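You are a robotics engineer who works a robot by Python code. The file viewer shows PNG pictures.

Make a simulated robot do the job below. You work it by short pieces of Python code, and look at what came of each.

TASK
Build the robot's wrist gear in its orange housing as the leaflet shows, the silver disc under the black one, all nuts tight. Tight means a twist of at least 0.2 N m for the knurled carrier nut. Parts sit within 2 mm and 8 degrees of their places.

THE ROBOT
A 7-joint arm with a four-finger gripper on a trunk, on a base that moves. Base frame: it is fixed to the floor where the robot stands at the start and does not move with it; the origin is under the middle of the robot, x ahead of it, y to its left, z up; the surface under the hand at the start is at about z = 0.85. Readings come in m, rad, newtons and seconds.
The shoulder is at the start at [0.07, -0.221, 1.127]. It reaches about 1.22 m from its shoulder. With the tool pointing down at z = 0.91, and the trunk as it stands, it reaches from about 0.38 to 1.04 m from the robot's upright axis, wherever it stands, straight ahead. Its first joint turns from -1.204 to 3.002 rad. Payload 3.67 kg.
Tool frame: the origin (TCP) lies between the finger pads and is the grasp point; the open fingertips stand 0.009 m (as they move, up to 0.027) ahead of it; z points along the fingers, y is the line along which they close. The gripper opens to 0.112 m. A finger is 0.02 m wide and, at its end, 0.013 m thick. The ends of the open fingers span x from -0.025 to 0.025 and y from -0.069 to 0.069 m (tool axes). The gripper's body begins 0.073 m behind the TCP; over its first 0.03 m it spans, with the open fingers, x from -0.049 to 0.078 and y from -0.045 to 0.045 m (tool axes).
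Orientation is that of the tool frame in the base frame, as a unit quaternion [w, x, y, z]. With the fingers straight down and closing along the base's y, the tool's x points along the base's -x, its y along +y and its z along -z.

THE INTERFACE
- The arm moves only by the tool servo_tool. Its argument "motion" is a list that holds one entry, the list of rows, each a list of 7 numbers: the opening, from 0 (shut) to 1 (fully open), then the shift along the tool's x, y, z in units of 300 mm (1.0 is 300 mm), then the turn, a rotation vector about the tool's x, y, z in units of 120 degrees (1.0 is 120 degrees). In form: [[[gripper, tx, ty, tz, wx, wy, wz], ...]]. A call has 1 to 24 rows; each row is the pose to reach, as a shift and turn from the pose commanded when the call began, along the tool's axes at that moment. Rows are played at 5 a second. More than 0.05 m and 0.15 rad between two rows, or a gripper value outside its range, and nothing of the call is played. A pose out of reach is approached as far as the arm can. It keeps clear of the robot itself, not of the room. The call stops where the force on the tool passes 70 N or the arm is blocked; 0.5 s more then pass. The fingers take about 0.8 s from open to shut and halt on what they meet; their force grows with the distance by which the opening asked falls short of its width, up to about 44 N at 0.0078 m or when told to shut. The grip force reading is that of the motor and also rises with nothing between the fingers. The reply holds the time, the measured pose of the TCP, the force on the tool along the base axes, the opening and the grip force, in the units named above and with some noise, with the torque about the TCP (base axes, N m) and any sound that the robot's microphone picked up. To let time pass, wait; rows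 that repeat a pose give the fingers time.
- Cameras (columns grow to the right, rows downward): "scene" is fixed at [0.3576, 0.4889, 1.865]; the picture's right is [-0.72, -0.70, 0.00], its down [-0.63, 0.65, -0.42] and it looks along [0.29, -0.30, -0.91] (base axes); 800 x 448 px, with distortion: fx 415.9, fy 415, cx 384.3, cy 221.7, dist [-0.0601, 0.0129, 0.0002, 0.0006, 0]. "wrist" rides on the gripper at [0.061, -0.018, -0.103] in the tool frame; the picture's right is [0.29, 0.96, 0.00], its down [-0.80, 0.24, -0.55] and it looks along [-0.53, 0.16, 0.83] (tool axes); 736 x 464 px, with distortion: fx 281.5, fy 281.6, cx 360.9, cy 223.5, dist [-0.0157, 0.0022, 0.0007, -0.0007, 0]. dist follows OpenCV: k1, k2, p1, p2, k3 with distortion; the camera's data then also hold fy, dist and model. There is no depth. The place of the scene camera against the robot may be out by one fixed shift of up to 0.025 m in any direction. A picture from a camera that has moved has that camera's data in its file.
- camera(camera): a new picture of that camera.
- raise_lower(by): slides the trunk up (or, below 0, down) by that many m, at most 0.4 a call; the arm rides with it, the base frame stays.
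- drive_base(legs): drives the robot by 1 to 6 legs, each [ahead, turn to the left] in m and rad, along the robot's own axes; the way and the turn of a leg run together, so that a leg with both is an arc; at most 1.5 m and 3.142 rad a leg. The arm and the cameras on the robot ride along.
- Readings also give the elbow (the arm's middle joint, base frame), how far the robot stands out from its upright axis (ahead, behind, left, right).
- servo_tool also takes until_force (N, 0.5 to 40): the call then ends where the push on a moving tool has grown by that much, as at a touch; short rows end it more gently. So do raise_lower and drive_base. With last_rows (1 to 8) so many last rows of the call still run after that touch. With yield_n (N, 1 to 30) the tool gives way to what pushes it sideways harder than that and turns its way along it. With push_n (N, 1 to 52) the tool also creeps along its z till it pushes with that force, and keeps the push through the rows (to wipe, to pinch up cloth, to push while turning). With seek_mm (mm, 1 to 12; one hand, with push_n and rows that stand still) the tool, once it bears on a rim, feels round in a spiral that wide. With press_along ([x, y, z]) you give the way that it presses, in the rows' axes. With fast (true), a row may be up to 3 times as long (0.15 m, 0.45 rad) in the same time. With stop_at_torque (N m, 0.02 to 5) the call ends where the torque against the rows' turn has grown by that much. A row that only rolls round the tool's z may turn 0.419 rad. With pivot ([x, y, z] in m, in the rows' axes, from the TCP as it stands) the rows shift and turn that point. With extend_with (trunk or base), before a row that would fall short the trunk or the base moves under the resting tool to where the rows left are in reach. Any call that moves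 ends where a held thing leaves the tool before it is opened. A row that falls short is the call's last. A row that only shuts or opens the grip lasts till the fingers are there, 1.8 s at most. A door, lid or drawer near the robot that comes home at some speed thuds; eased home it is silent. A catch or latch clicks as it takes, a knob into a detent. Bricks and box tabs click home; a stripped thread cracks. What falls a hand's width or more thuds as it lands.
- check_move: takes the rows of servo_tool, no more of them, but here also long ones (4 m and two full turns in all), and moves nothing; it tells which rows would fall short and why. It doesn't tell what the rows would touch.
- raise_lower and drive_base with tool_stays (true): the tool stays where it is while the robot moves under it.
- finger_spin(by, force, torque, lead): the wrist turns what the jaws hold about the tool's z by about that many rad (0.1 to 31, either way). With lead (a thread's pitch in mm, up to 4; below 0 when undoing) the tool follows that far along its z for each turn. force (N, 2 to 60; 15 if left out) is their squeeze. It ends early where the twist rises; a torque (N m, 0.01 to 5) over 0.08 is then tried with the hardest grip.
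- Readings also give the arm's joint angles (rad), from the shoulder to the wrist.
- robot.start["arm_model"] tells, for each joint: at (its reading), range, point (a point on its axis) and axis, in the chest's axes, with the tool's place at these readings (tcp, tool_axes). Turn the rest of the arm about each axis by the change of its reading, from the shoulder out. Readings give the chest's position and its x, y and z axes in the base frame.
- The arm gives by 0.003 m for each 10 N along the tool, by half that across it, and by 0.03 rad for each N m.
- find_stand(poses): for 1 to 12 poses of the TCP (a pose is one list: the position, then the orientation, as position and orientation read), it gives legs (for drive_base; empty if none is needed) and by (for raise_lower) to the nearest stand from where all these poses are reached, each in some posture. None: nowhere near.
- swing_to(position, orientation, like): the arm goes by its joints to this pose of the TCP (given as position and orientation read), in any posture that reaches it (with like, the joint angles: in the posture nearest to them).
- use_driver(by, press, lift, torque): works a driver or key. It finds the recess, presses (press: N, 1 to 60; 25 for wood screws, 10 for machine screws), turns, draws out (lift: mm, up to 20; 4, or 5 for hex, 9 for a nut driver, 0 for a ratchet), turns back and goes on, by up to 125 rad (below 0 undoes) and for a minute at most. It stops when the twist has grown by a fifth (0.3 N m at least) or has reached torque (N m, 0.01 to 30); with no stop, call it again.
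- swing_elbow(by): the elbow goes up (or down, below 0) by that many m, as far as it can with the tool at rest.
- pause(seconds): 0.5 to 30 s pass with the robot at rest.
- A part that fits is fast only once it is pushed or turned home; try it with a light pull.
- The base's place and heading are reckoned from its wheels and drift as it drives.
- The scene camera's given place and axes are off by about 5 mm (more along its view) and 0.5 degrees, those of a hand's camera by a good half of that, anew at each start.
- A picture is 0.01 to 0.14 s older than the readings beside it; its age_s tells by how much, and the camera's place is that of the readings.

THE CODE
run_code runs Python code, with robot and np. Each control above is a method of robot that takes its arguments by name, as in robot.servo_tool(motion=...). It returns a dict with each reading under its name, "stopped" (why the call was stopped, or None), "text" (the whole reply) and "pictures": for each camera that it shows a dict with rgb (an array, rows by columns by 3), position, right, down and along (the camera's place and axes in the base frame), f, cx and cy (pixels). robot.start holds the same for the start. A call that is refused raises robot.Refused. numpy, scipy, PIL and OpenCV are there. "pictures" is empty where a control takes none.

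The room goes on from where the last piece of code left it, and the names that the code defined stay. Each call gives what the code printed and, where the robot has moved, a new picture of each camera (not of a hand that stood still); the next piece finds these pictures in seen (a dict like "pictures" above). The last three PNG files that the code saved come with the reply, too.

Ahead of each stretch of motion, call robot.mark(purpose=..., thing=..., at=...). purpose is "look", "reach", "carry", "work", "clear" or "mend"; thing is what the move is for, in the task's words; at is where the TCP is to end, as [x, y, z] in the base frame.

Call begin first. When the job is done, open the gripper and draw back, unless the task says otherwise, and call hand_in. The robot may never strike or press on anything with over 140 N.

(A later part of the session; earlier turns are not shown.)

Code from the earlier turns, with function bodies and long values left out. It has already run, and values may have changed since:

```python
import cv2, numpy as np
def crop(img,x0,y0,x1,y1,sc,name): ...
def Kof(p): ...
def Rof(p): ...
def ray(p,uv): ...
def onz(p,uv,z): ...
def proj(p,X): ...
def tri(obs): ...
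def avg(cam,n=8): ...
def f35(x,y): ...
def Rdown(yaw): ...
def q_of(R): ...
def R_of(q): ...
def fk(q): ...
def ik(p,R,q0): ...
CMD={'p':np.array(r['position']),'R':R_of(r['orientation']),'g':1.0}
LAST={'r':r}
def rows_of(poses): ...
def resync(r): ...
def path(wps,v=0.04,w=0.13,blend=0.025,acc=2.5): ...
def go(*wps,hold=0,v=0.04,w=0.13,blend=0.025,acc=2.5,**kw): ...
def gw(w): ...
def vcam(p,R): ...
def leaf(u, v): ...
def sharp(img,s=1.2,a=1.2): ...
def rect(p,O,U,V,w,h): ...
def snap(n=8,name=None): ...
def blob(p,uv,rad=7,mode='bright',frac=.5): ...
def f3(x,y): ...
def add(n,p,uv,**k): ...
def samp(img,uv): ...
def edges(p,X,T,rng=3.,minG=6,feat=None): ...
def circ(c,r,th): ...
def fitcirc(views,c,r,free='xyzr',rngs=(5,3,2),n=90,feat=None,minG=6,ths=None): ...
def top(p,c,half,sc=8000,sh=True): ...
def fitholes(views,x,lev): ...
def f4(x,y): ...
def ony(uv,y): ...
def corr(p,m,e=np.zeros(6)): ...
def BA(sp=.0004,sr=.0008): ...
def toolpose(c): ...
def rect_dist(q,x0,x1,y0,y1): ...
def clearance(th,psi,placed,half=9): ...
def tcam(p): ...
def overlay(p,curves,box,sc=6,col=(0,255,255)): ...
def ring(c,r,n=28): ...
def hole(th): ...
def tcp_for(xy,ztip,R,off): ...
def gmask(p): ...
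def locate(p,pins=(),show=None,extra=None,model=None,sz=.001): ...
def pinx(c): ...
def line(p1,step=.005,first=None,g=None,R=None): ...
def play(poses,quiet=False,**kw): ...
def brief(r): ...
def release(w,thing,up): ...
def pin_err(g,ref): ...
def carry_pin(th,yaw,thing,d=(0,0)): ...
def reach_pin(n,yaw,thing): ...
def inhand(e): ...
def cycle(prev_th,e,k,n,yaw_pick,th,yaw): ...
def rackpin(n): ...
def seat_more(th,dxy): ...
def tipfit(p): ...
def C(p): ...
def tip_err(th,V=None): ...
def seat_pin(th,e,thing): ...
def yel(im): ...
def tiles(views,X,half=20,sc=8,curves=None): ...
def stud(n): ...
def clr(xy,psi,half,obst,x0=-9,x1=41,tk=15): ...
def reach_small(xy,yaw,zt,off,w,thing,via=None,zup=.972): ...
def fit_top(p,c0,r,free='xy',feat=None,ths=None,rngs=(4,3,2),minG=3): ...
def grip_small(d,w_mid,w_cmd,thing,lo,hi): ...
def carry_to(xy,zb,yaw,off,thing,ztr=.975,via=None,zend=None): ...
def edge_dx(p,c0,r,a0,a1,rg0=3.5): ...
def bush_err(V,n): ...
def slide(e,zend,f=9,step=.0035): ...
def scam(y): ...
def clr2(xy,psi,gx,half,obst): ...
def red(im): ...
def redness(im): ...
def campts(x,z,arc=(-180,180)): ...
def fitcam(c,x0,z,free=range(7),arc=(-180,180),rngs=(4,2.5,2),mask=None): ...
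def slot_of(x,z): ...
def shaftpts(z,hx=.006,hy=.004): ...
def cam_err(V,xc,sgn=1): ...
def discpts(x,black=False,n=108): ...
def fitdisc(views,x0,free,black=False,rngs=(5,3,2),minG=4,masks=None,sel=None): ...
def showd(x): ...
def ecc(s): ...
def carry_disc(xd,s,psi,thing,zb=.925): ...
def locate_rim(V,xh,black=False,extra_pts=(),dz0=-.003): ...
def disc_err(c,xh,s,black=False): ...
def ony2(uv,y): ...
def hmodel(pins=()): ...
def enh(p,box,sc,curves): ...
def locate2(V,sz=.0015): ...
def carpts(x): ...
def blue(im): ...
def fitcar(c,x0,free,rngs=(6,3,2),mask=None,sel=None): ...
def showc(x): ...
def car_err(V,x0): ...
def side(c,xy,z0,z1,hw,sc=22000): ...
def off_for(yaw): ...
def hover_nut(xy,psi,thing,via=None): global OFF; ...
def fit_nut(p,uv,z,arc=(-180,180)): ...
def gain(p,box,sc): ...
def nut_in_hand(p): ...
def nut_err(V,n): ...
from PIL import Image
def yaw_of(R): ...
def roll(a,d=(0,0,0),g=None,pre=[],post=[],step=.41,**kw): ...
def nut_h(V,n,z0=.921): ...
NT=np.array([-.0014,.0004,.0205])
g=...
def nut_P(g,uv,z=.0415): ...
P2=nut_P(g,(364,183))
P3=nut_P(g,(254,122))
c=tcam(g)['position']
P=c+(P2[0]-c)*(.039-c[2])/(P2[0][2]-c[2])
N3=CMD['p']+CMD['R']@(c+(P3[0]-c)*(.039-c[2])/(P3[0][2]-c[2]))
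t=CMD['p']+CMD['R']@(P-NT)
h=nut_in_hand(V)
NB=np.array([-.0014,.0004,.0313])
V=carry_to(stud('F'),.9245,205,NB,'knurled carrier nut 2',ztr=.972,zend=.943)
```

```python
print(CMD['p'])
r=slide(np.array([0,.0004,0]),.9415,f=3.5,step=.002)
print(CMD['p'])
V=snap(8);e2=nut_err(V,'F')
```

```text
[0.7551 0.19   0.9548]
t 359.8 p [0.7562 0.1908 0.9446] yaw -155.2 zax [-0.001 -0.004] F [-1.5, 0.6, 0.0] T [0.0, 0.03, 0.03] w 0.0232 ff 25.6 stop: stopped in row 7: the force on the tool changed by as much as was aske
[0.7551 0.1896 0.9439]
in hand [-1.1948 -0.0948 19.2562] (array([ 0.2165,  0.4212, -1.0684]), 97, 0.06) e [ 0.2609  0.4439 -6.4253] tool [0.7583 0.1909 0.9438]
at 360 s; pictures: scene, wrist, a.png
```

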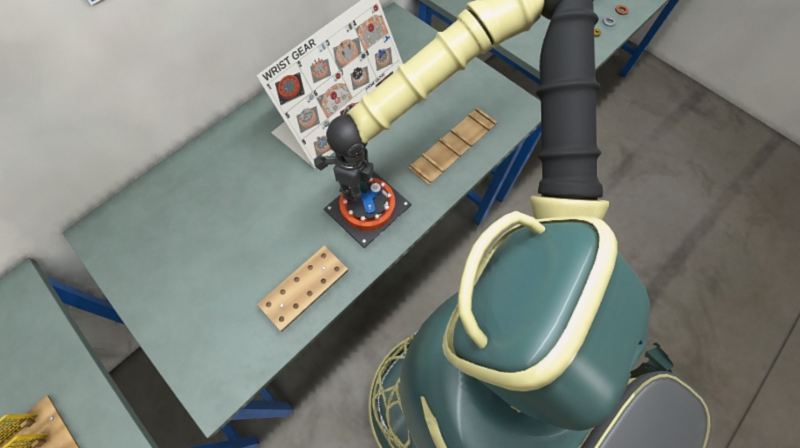

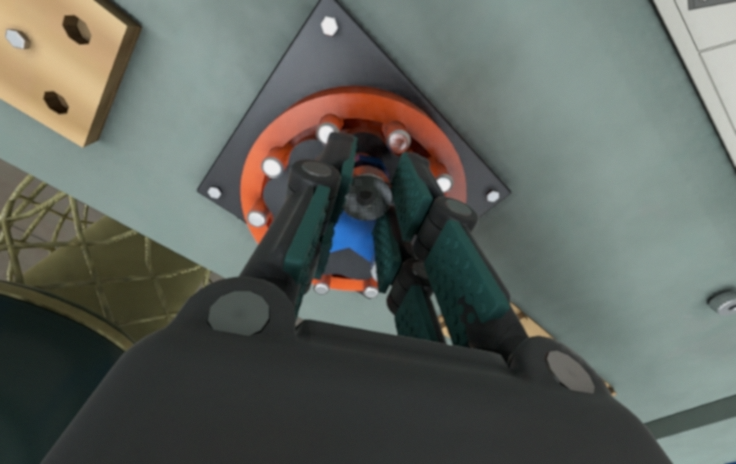

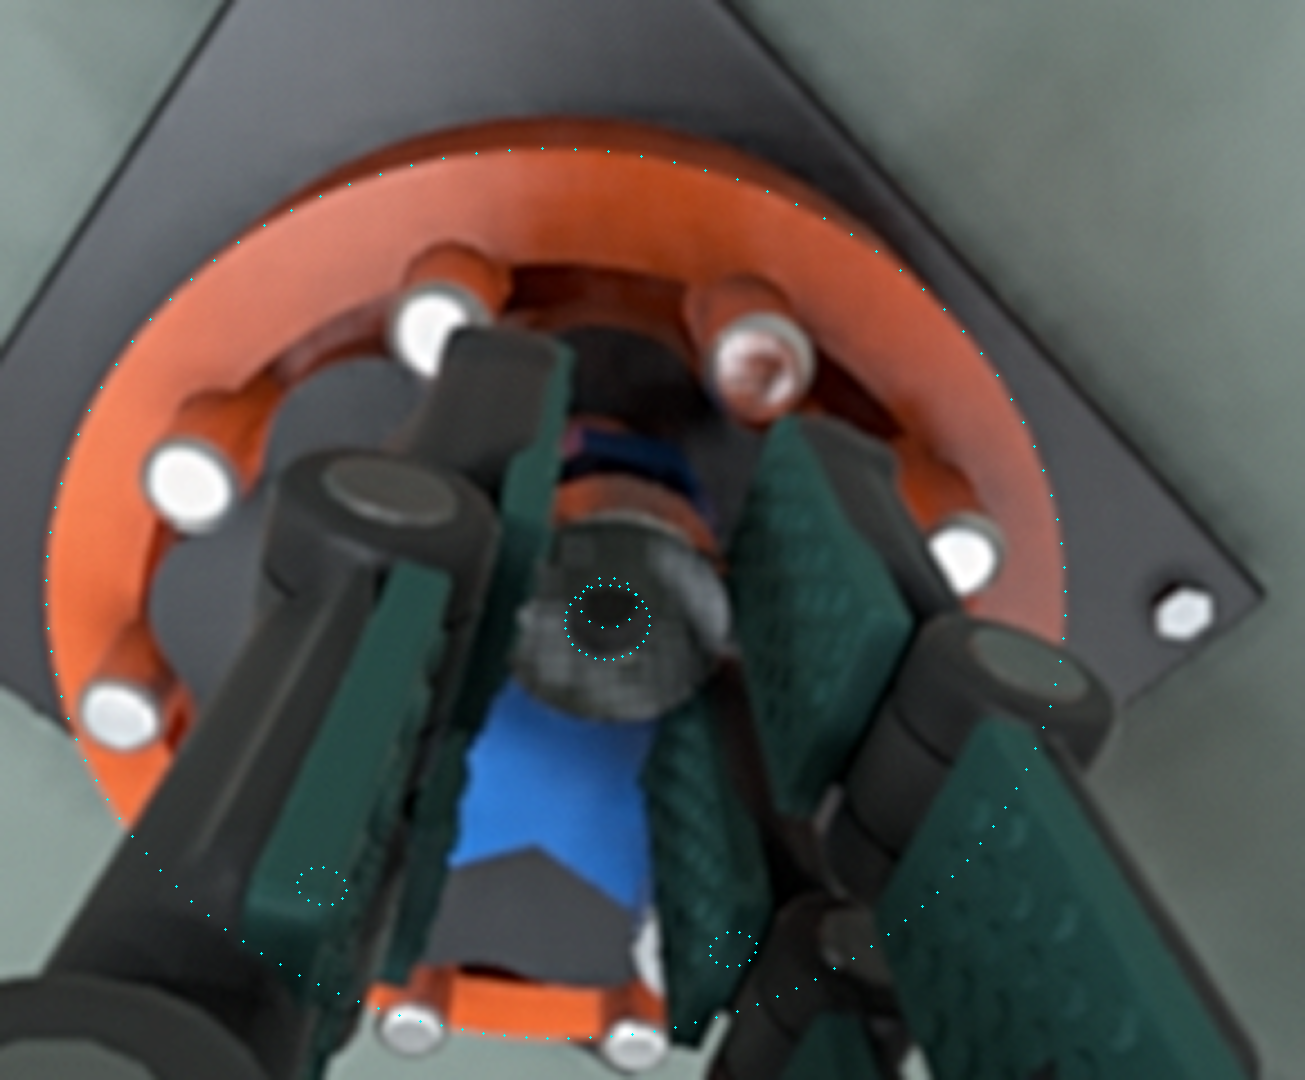

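```python
robot.mark(purpose='work',thing='knurled carrier nut 2',at=(CMD['p']+[0,0,-.004]).tolist())
L=.00125/(2*np.pi)
r=roll(4.7,(-.0001,.0001,-L*4.7-.0005),stop_at_torque=.18)
print(r['joint angles'])
V=snap(8);e2=nut_err(V,'F')
```

```text
t 362.8 p [0.7541 0.1906 0.9436] yaw -64.7 zax [ 0.005 -0.003] F [1.1, -1.2, 0.1] T [-0.01, 0.02, -0.02] w 0.0232 ff 25.3 stop: None
[2.69, -0.002, 0.173, 2.251, -0.182, -0.445, 1.454]
in hand [-1.4036  0.2049 19.2562] (array([-2.2226,  0.8835, -0.9303]), 91, 0.08) e [-0.3761  0.2184 -7.7145] tool [0.7558 0.1914 0.9425]
at 363 s; pictures: scene, wrist, a.png
```

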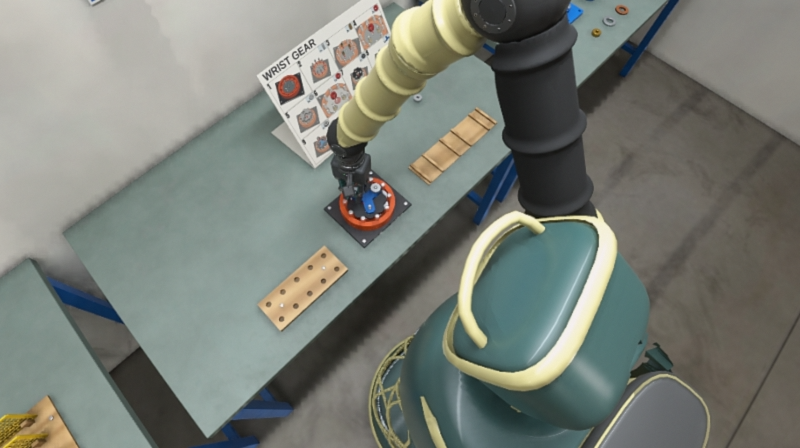

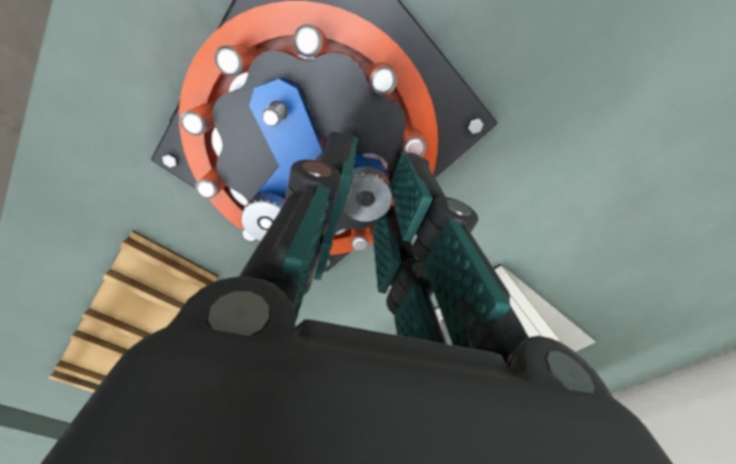

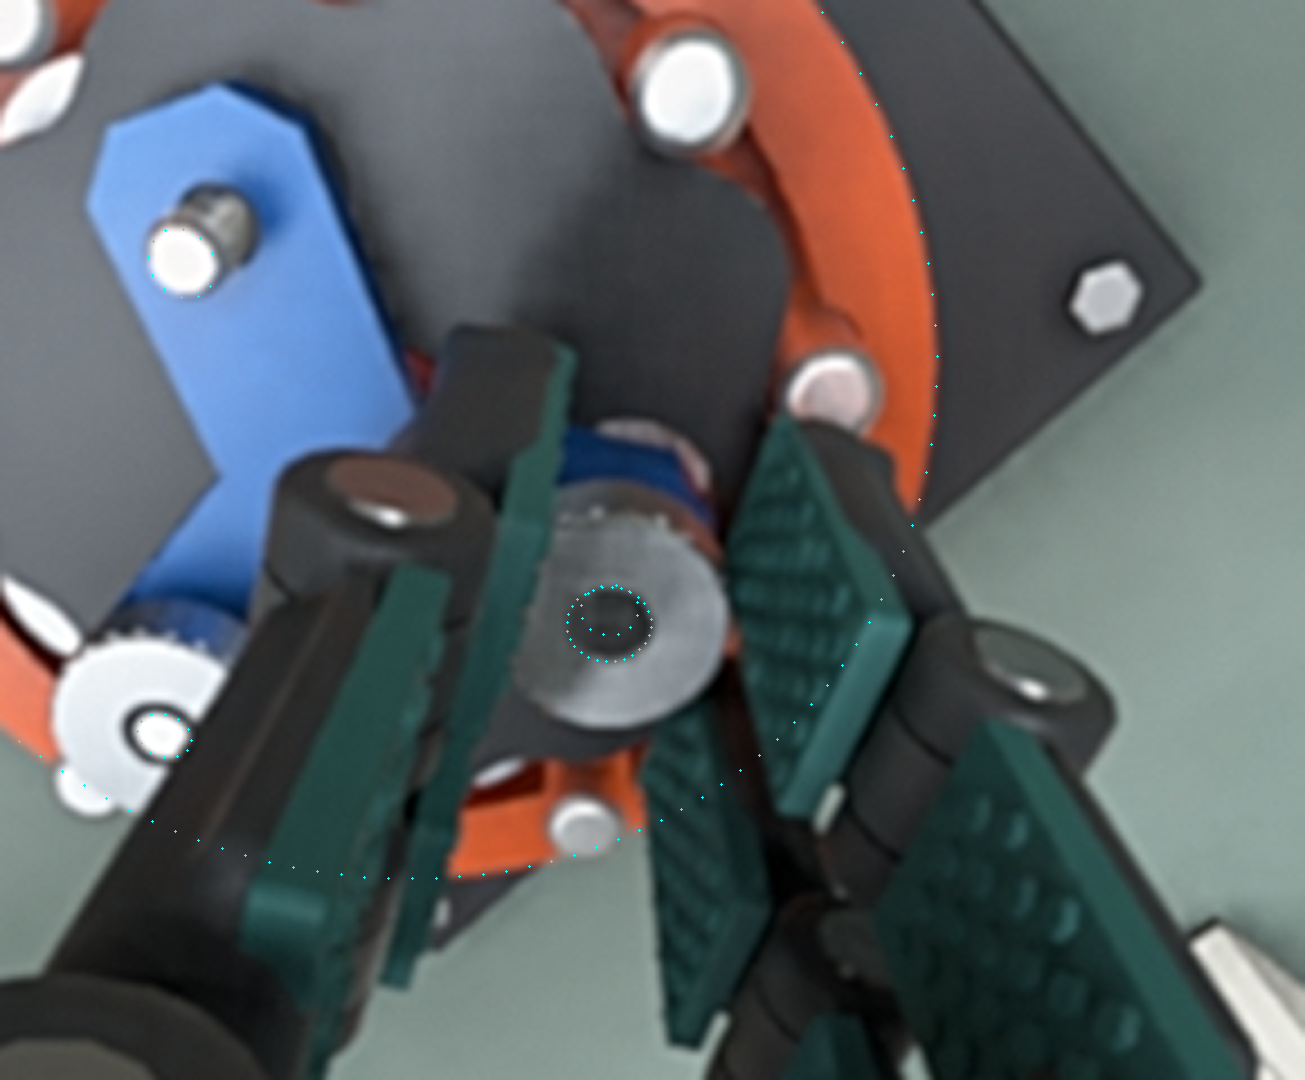

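```python
print([l for l in r['text'].split('\n') if 'allow' in l])
def stroke(a,back=None,up=0,gr=gw(.018)):
    back=a if back is None else back
    r=roll(-back,(0,0,up),g=gw(.033),pre=[gw(.033)],post=[gr]);assert not r['stopped'],r['stopped']
    print('   q',r['joint angles'])
    r=roll(a,(0,0,-L*a),stop_at_torque=.15);print('   q',r['joint angles'])
    return r
print(robot.check_move(motion=[[[.3,0,0,0,0,0,-x/(2*np.pi/3)] for x in np.linspace(.4,4.4,11)]])['text'])
r=stroke(4.7,4.3,up=.001)
```

```text
["joints allow a turn about the tool's z of: [1.396, -5.411]"]
every row is in reach
t 367.2 p [0.7541 0.1907 0.9441] yaw -178.3 zax [-0.002 -0.004] F [0.5, -3.1, 1.8] T [-0.06, -0.01, 0.0] w 0.0232 ff 22.1 stop: None
   q [2.346, 0.674, 0.744, 2.248, -1.236, -1.025, -1.937]
t 370.1 p [0.7555 0.1895 0.9416] yaw -87.7 zax [-0.001 -0.001] F [1.7, -2.0, -0.8] T [0.04, -0.1, 0.01] w 0.0232 ff 20.7 stop: None
   q [2.697, -0.058, 0.14, 2.25, -0.028, -0.442, 1.71]
at 370 s; pictures: scene, wrist
```

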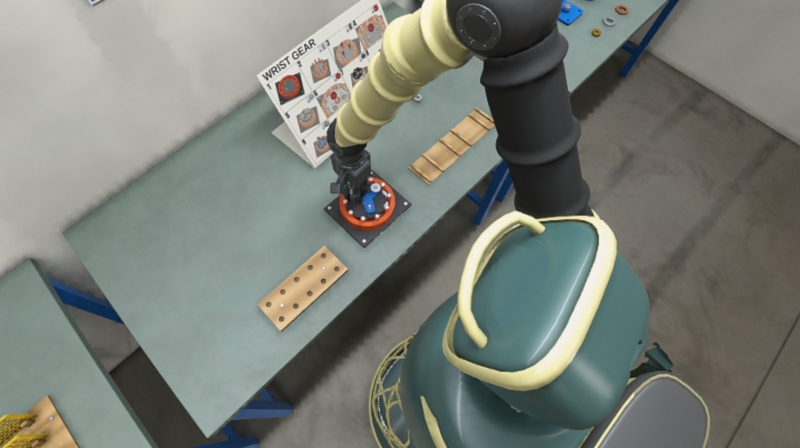

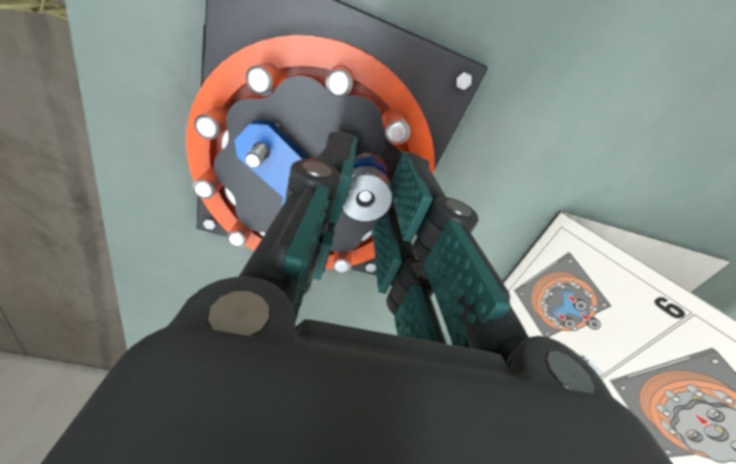

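```python
CMD['p']=CMD['p']
for i in range(2):
    r=stroke(4.7)
    if r['stopped']: break
V=snap(8);_=nut_h(V,'F',.9205)
```

```text
t 374.3 p [0.7551 0.1895 0.9417] yaw -177.9 zax [ 0.    -0.004] F [-0.6, -3.6, -0.7] T [-0.04, 0.0, 0.02] w 0.0236 ff 25.5 stop: None
   q [2.339, 0.677, 0.749, 2.25, -1.244, -1.03, -1.937]
t 377.4 p [0.7552 0.1889 0.9421] yaw -87.9 zax [ 0.004 -0.004] F [-1.8, -3.9, -0.2] T [-0.18, -0.08, 0.04] w 0.0236 ff 24.8 stop: None
   q [2.693, -0.051, 0.143, 2.251, -0.052, -0.436, 1.735]
t 381.7 p [0.7556 0.1893 0.9429] yaw -178.3 zax [ 0.    -0.002] F [-1.9, -1.3, 0.1] T [-0.02, 0.03, -0.07] w 0.0232 ff 21.7 stop: None
   q [2.335, 0.682, 0.754, 2.251, -1.248, -1.031, -1.932]
t 384.7 p [0.7547 0.189  0.9416] yaw -87.7 zax [-0.003 -0.   ] F [0.0, -5.6, 0.1] T [-0.04, 0.0, 0.01] w 0.0232 ff 20.5 stop: None
   q [2.688, -0.03, 0.154, 2.25, -0.098, -0.442, 1.775]
(array([-1.6105,  0.9586, -2.041 ]), 84, 0.12) tool [0.7564 0.1915 0.9396] axis-stud [-0.1888  0.1836] nut top [(np.float64(0.9203), array([-0.0002, -0.0001]), np.float64(0.0129)), (np.float64(0.9211), array([-0.0002, -0.0001]), np.float64(0.0039))] 0.12062351190244855 0.23382708317679096
at 385 s; pictures: scene, wrist, a.png
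```

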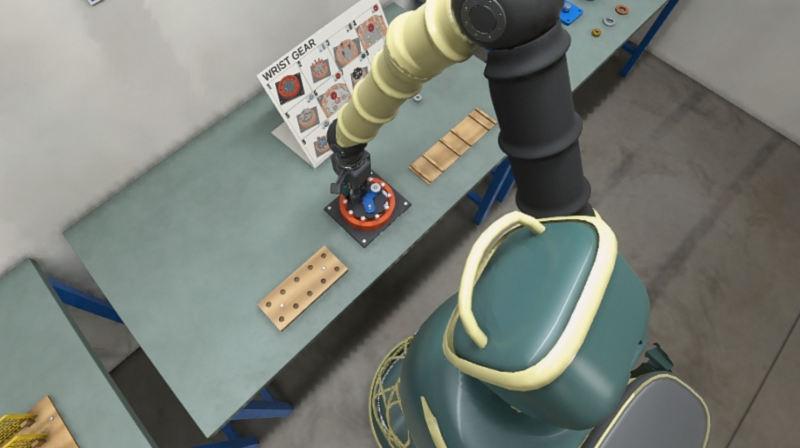

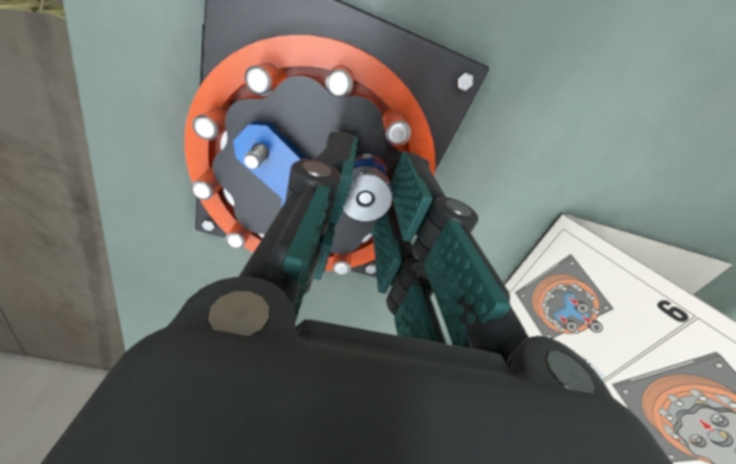

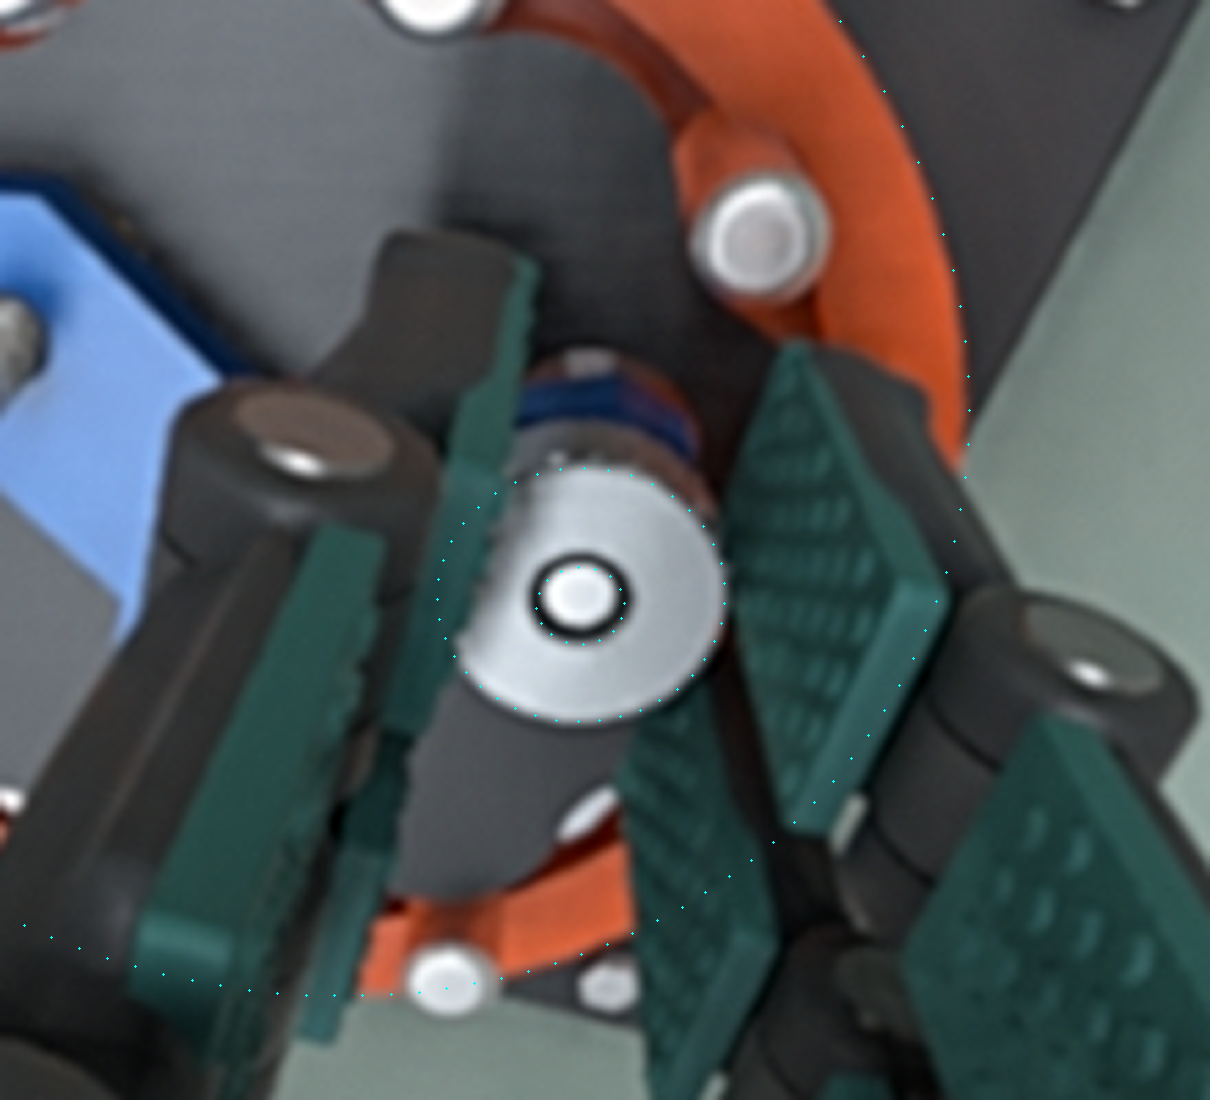

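```python
r=roll(-4.5,(0,-.0006,.001),g=gw(.033),pre=[gw(.033)],post=[gw(.018)]);assert not r['stopped']
r=roll(4.0,(0,0,-L*4.0),stop_at_torque=.15)
if not r['stopped']:
    r=roll(-3.0,g=gw(.033),pre=[gw(.033)]);assert not r['stopped']
r=robot.finger_spin(by=10,lead=1.25,torque=.3,force=15);LAST['r']=r
print(r['text'])
resync(r);CMD['g']=gw(r['gripper_width'])
V=snap(10);_=nut_h(V,'F',.919)
```

```text
t 389.0 p [0.7555 0.1902 0.9417] yaw 170.1 zax [-0.002 -0.002] F [-0.5, 1.9, -0.6] T [-0.02, -0.03, -0.03] w 0.0229 ff 22.1 stop: None
t 391.6 p [0.7552 0.1906 0.9404] yaw -58.8 zax [-0.002  0.001] F [-1.0, 0.4, 0.2] T [0.03, 0.01, 0.01] w 0.0229 ff 20.6 stop: None
t 394.2 p [0.7548 0.1891 0.9413] yaw 113.4 zax [ 0.003 -0.002] F [-0.4, -0.5, -0.5] T [0.0, 0.0, 0.0] w 0.033 ff 0.0 stop: None
time_s: 407.8
position: [0.7538, 0.1903, 0.9412]
orientation: [0.0, -0.205, 0.979, 0.003]
wrist_force: [0.0, -0.5, 1.4]
mean force: [-0.07, -0.08, 0.24]
wrist_torque: [0.01, 0.0, 0.0]
gripper_width: 0.0348
finger_force: 0.1
joint angles: [2.613, 0.278, 0.342, 2.251, -0.773, -0.586, 0.449]
elbow: [0.5496, -0.0139, 1.5426]
trunk travel left (down, up): [-0.578, 0.262]
robot x, y, heading: [0.1916, 0.3344, 0.003]
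stands out: [0.631, 0.28, 0.3, 0.435]
chest position: [0.1914, 0.335, 1.1309]
chest axes: [[1.0, 0.0047, -0.0001], [-0.0047, 1.0, 0.0003], [0.0001, -0.0003, 1.0]]
fingers rolled: 2.426
strokes: 3
stopped: the twist at the wrist rose to the torque asked for
(array([-1.7294, -2.1255, -1.1581]), 58, 0.08) tool [0.755 0.189 0.941] axis-stud [-0.8869  0.1818] nut top [(np.float64(0.9197), array([ 0.0001, -0.0001]), np.float64(0.013)), (np.float64(0.9194), array([ 0.0001, -0.0001]), np.float64(0.0046))] 0.20934973569635024 0.03248483449914953
at 408 s; pictures: scene, wrist, a.png
```

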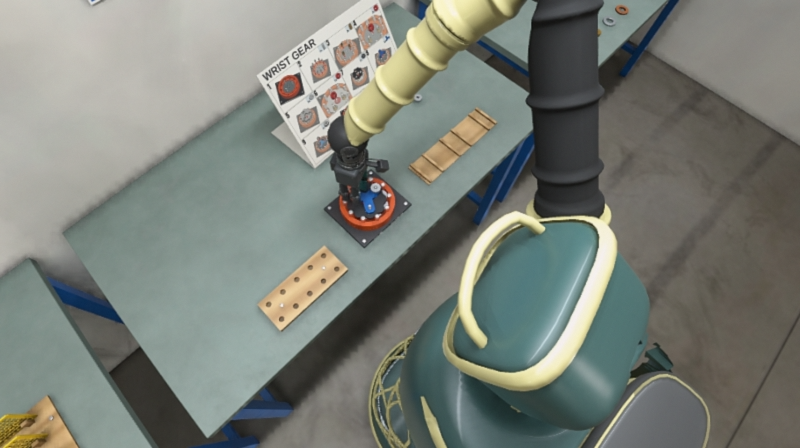

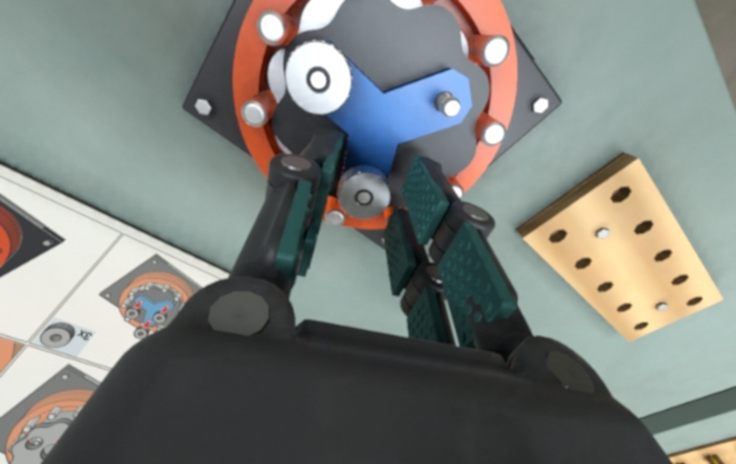

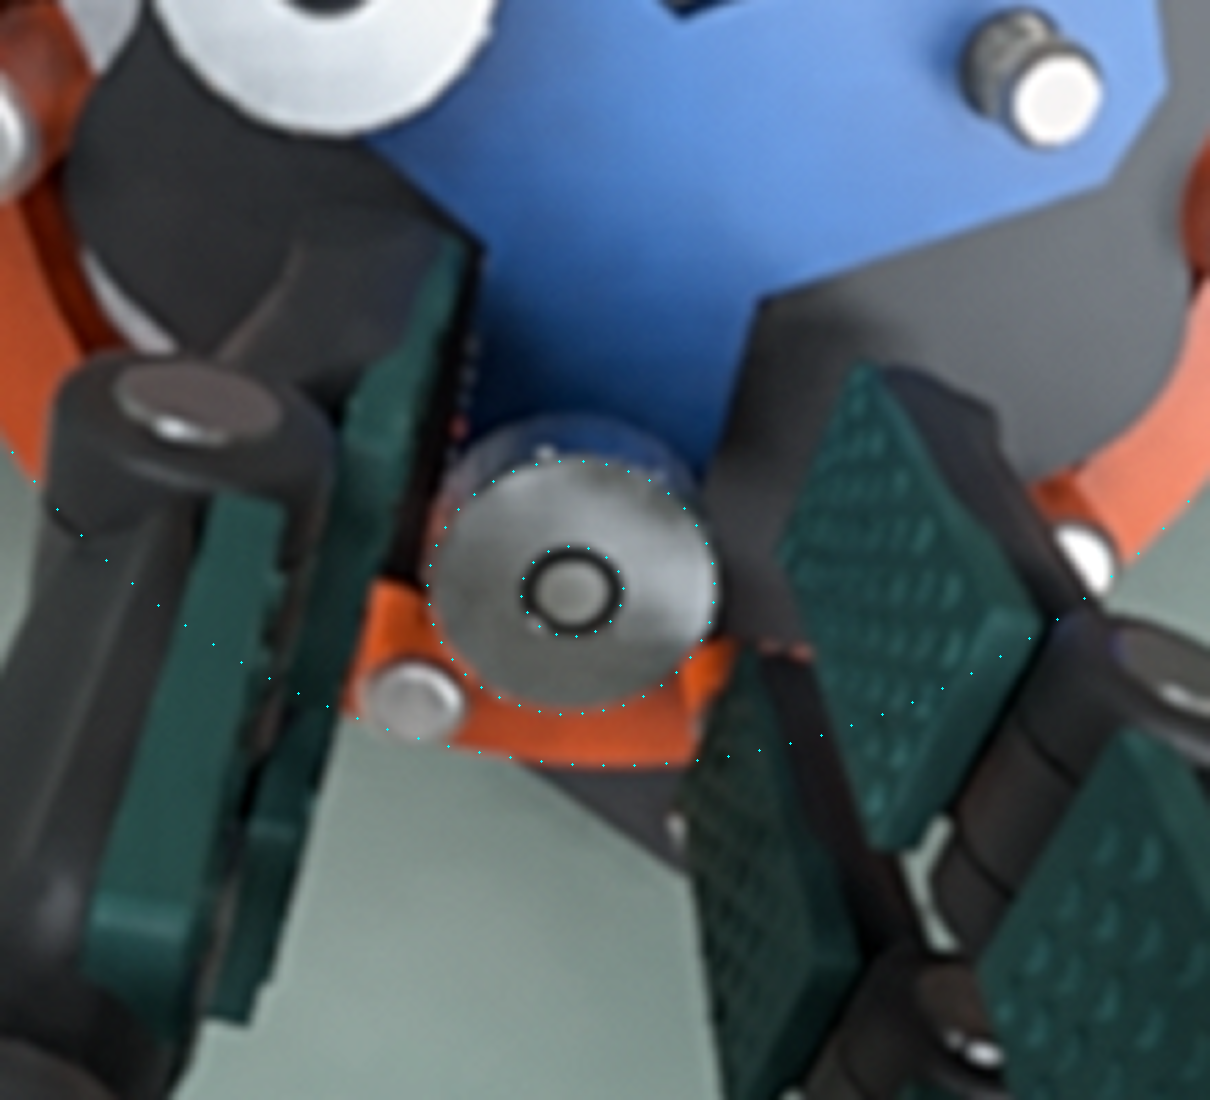

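```python
c=tcam(g);W=lambda uv,z:g['cp']+g['cR']@onz(c,uv,z)
zt=.039+.0127
A=W((146,124),zt);B=W((343,323),zt);print(A,B,N3)
u=(B-A)[:2]/np.linalg.norm((B-A)[:2]);d=N3[:2]-A[:2];print('dist',abs(u[0]*d[1]-u[1]*d[0]),np.degrees(np.arctan2(u[1],u[0])))
print(np.degrees(yaw_of(CMD['R'])))
```

```text
[ 0.9444 -0.2244  0.8478] [ 0.9365 -0.0296  0.8478] [ 0.8873 -0.1977  0.8605]
dist 0.05591467254386509 92.31603043104
23.65320105871374
at 408 s; pictures: none, as the robot has not moved
```

```python
g3=hover_nut(N3[:2]+off_for(45)[:2],35,'knurled carrier nut 3')
uv=proj(tcam(g3),(NT+[0,0,.019])[None])[0];print(uv)
P3b=nut_P(g3,uv);print(P3b[0]*1000,P3b[2:],'base(cmd)',CMD['p']+CMD['R']@P3b[0])
Image.fromarray(overlay(tcam(g3),[ring(P3b[i],rr,30) for i,rr in ((0,.013),(1,.0047))],(260,100,480,280),5.5)).save('a.png')
```

```text
t 411.9 p [ 0.8887 -0.1995  0.9   ] yaw 34.9 zax [ 0.001 -0.002] F [0.2, -0.2, 0.4] T [-0.03, -0.02, 0.0] w 0.0435 ff 0.2 stop: None
[364.7847 180.8345]
rim [-0.5889  2.5371 41.5    13.274 ] 0.17 60 bore [-0.5624  2.763  41.5     4.5406] 0.15
[ 0.6976  2.0573 38.5299] (np.float64(0.9793570754372198), np.float64(1.0351100045651398)) base(cmd) [ 0.8848 -0.1977  0.861 ]
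at 412 s; pictures: scene, wrist, a.png
```

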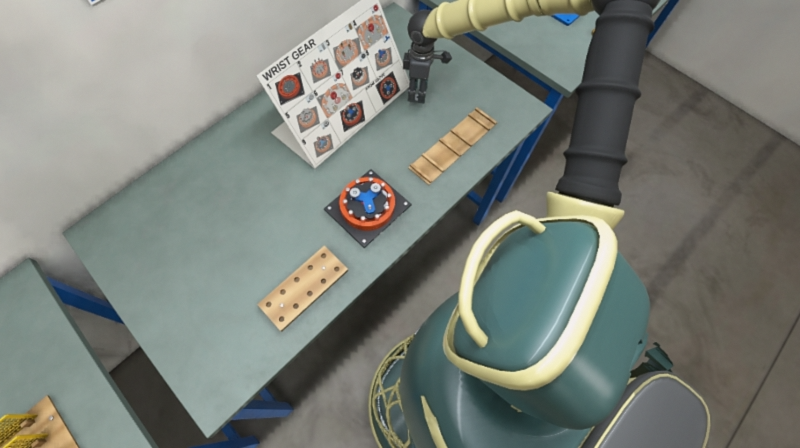

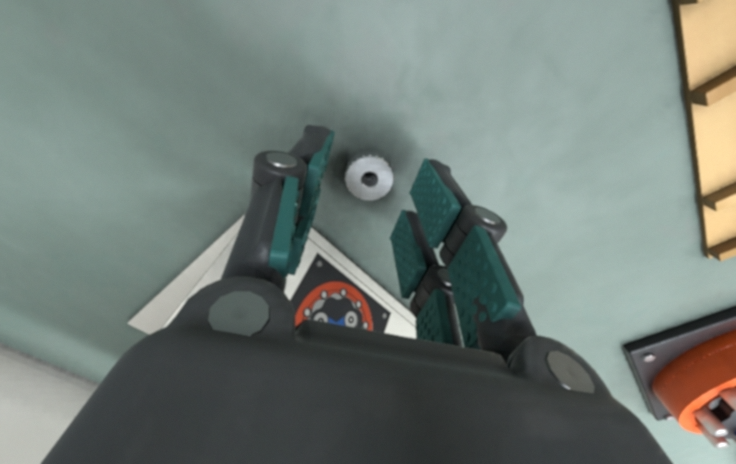

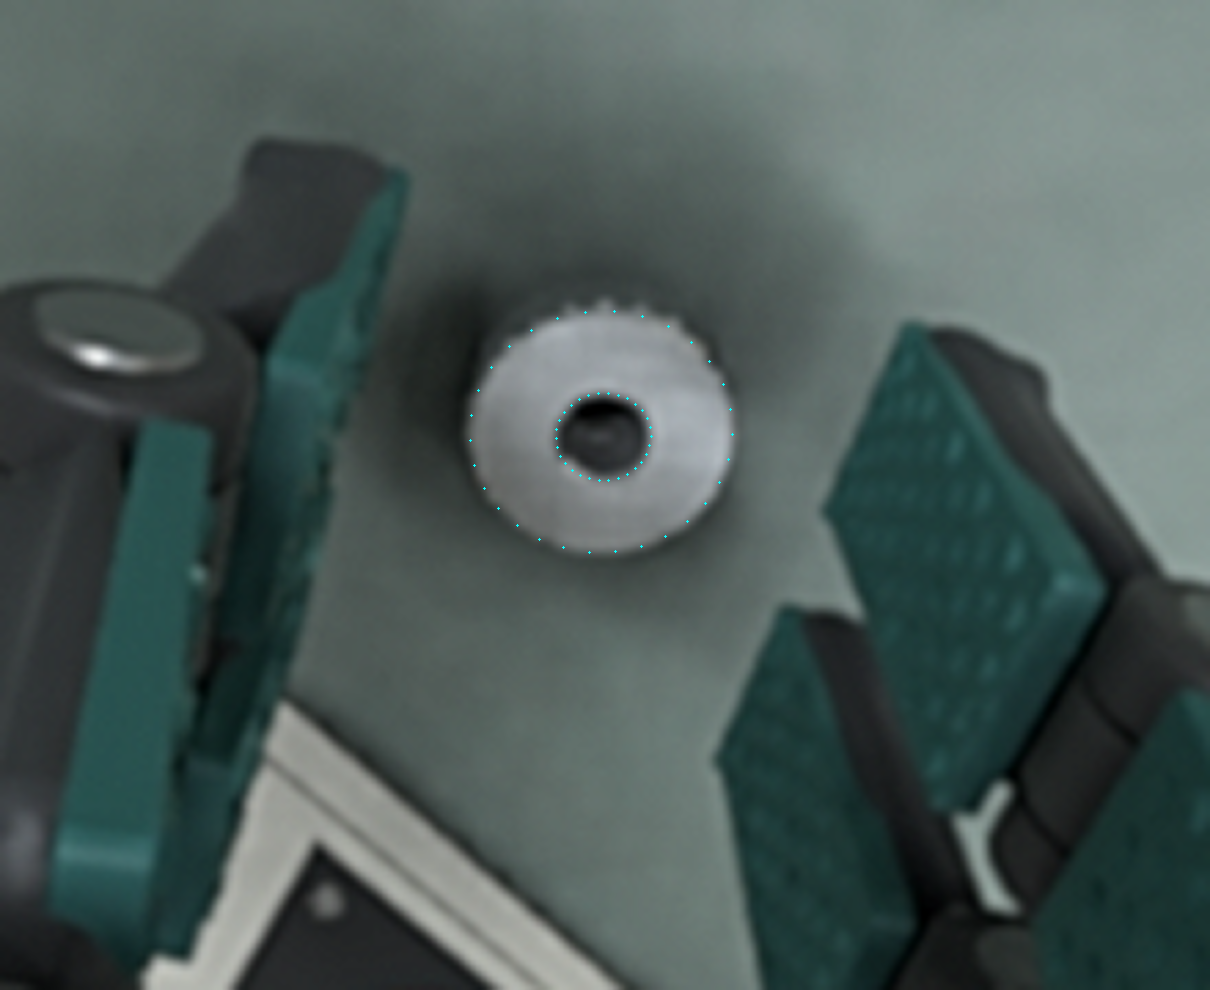

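```python
c=tcam(g3)['position'];P=c+(P3b[0]-c)*(.0392-c[2])/(P3b[0][2]-c[2])
t=CMD['p']+CMD['R']@(P-NT);print(P,t)
r=go((t,None,gw(.038)),v=.012,acc=2)
r=play([(CMD['p'],CMD['R'],gw(.017))]*2)
V=snap(8);h=nut_in_hand(V);print(h*1000)
Image.fromarray(overlay(tcam(V),[ring(h[:3],h[3],20),ring(NT,.013,30)],(260,110,480,290),5.5)).save('a.png')
```

```text
[0.0004 0.0022 0.0392] [ 0.8841 -0.1986  0.8808]
t 413.2 p [ 0.8848 -0.2008  0.8811] yaw 34.9 zax [0.002 0.001] F [-0.1, -1.1, -0.7] T [0.0, 0.0, 0.02] w 0.0385 ff 0.0 stop: None
t 414.1 p [ 0.885  -0.1994  0.8799] yaw 34.9 zax [0.002 0.001] F [-0.4, 0.3, -0.4] T [-0.02, 0.0, 0.03] w 0.0232 ff 25.2 stop: None
    mean force: [-0.34, 0.01, 0.02]
[-1.8171  0.3459 19.5     4.735 ]
at 414 s; pictures: scene, wrist, a.png
```

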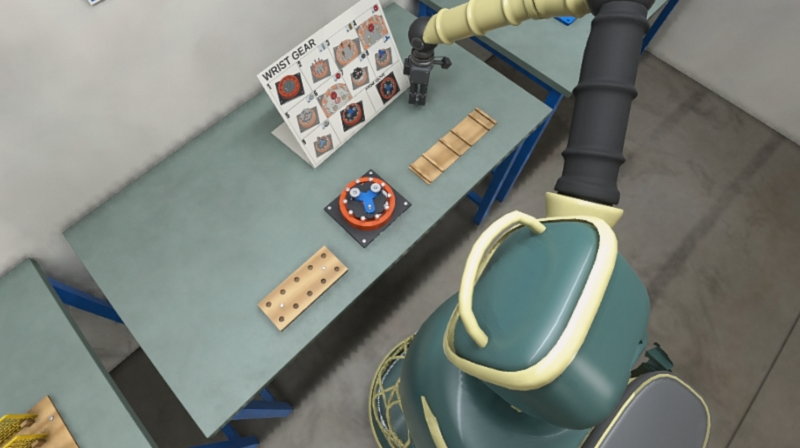

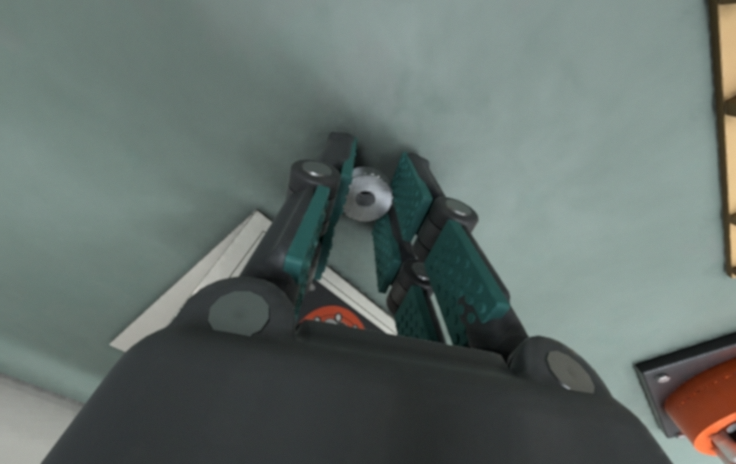

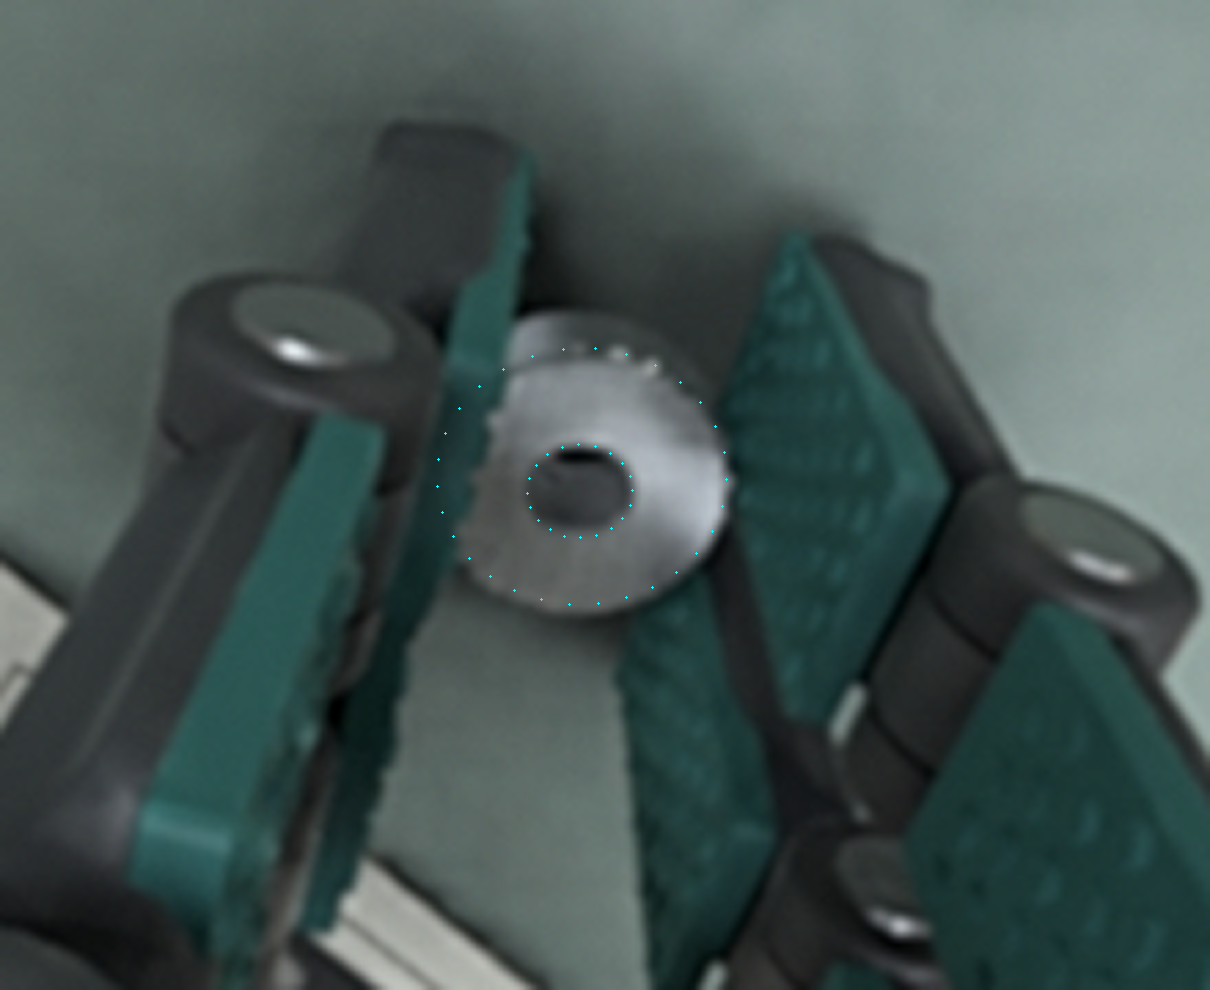

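```python
OFF=off_for(195)+[.0005,.0004,0]
V=carry_to(stud('N'),.9245,195,NB,'knurled carrier nut 3',ztr=.972,zend=.943)
print([l for l in LAST['r']['text'].split('\n') if 'joint' in l],CMD['p'])
e=nut_err(V,'N');tp,tR=toolpose(locate2(V));ea=(tp+tR@NB)[:2]-stud('N');print('axis',ea*1000)
```

```text
t 420.5 p [0.7011 0.1884 0.9549] yaw -165.1 zax [ 0.004 -0.001] F [-0.2, 0.1, -0.1] T [-0.02, 0.0, 0.03] w 0.0232 ff 26.1 stop: None
['joint angles: [2.442, 0.679, 0.702, 2.372, -1.229, -0.983, -2.101]', "joints allow a turn about the tool's z of: [5.76, -0.873]"] [0.6994 0.19   0.9548]
in hand [-1.328   0.0665 19.2562] (array([ 1.6269, -1.1318, -1.2317]), 104, 0.1) e [ 1.8005 -0.72    4.3041] tool [0.7041 0.1899 0.9546]
axis [ 1.817  -1.0607]
at 421 s; pictures: scene, wrist, a.png
```

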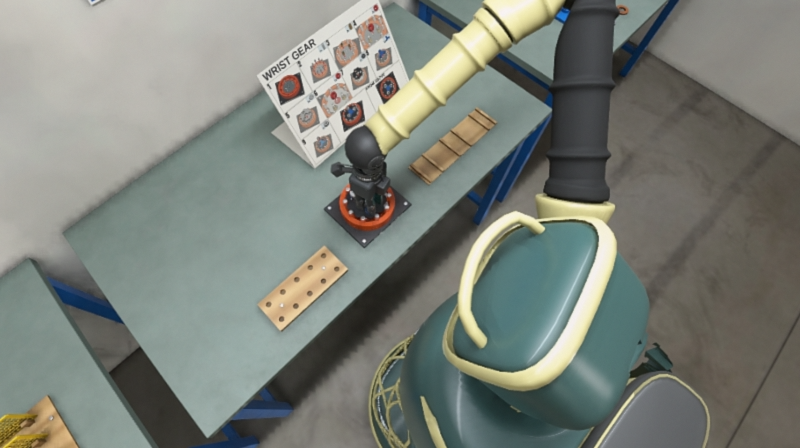

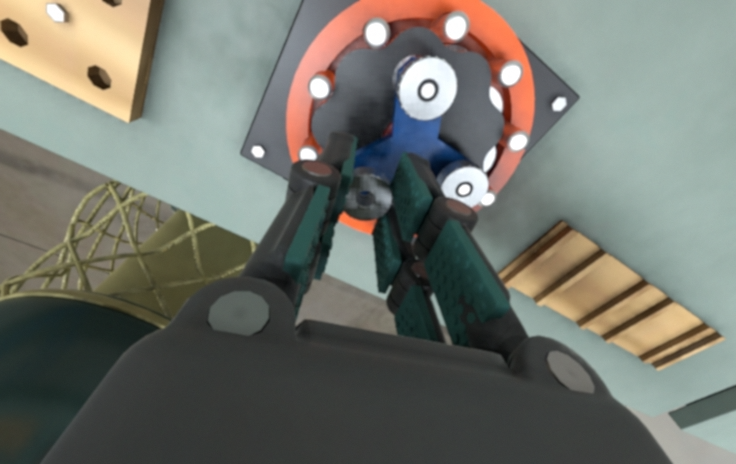

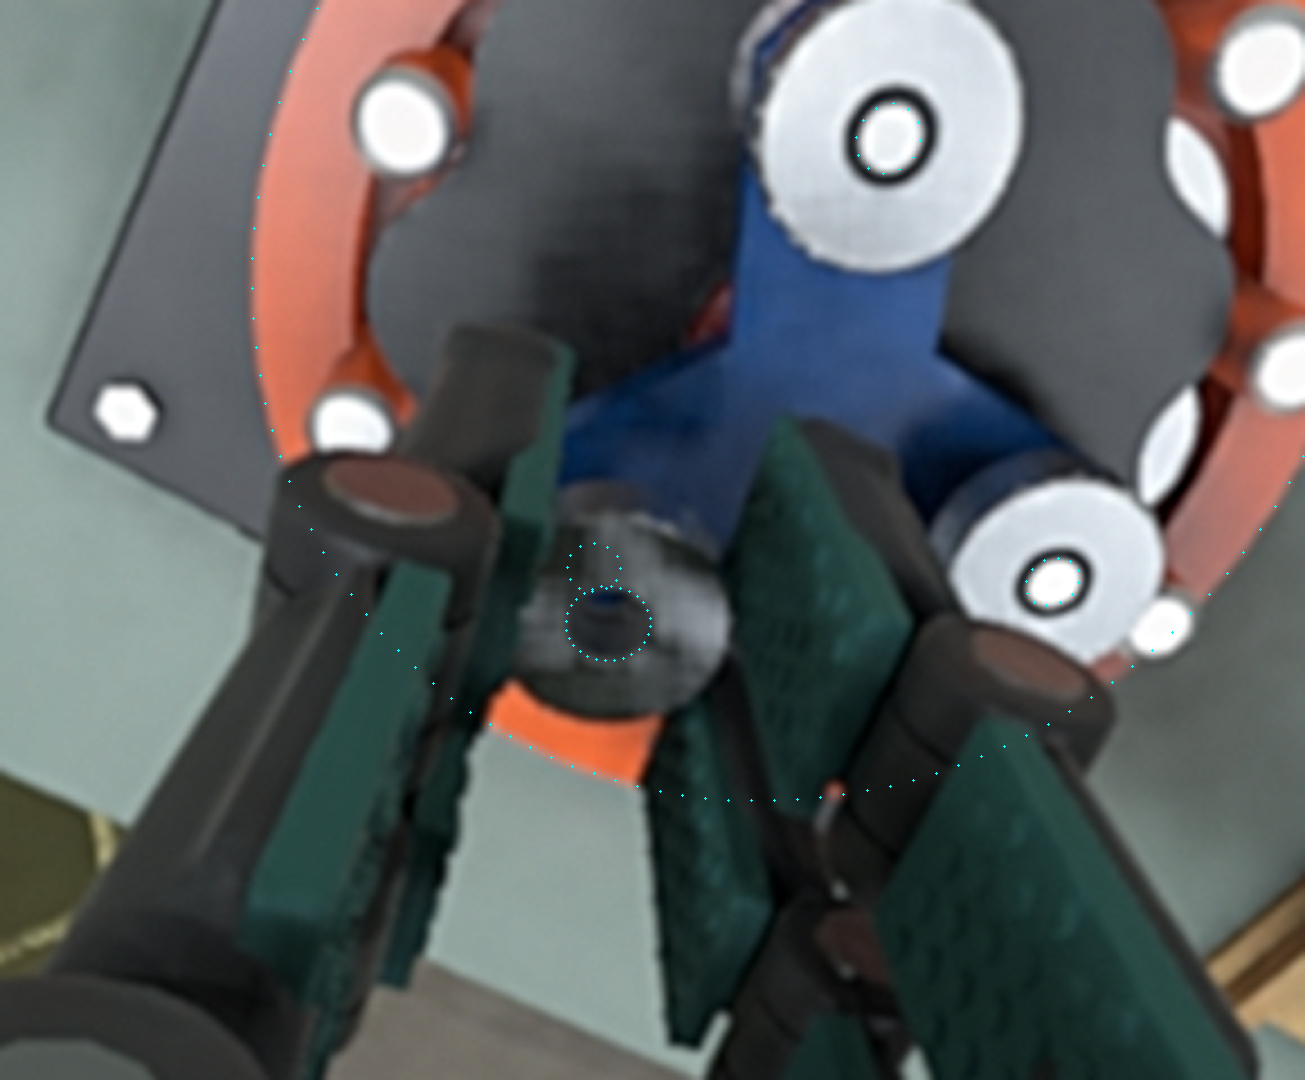

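```python
r=play([(CMD['p']+[-.0014,.0009,-.002],CMD['R'],CMD['g'])])
V=snap(8);tp,tR=toolpose(locate2(V));ea=(tp+tR@NB)[:2]-stud('N');print('axis',ea*1000)
d=ea-[.0003,.0002]
if np.linalg.norm(d)<.0013:
    r=slide(np.r_[d*.8,0],.9412,f=3.5,step=.002);print(CMD['p'])
    V=snap(8)
e2=nut_err(V,'N')
```

```text
t 421.0 p [0.7001 0.1907 0.9535] yaw -165.1 zax [ 0.004 -0.001] F [-0.5, 0.5, -0.4] T [-0.04, 0.0, -0.01] w 0.0232 ff 25.9 stop: None
axis [0.574  0.1896]
t 422.8 p [0.6995 0.1901 0.9442] yaw -165.2 zax [0.006 0.001] F [-1.4, 0.9, 1.2] T [0.01, -0.03, -0.03] w 0.0232 ff 25.1 stop: stopped in row 6: the force on the tool changed by as much as was aske
[0.6978 0.1909 0.9435]
in hand [-0.9353 -0.0001 19.2562] (array([ 2.0854, -0.8773, -0.2668]), 104, 0.08) e [ 0.9404  0.63   -6.0271] tool [0.703  0.1911 0.9442]
at 423 s; pictures: scene, wrist, a.png
```

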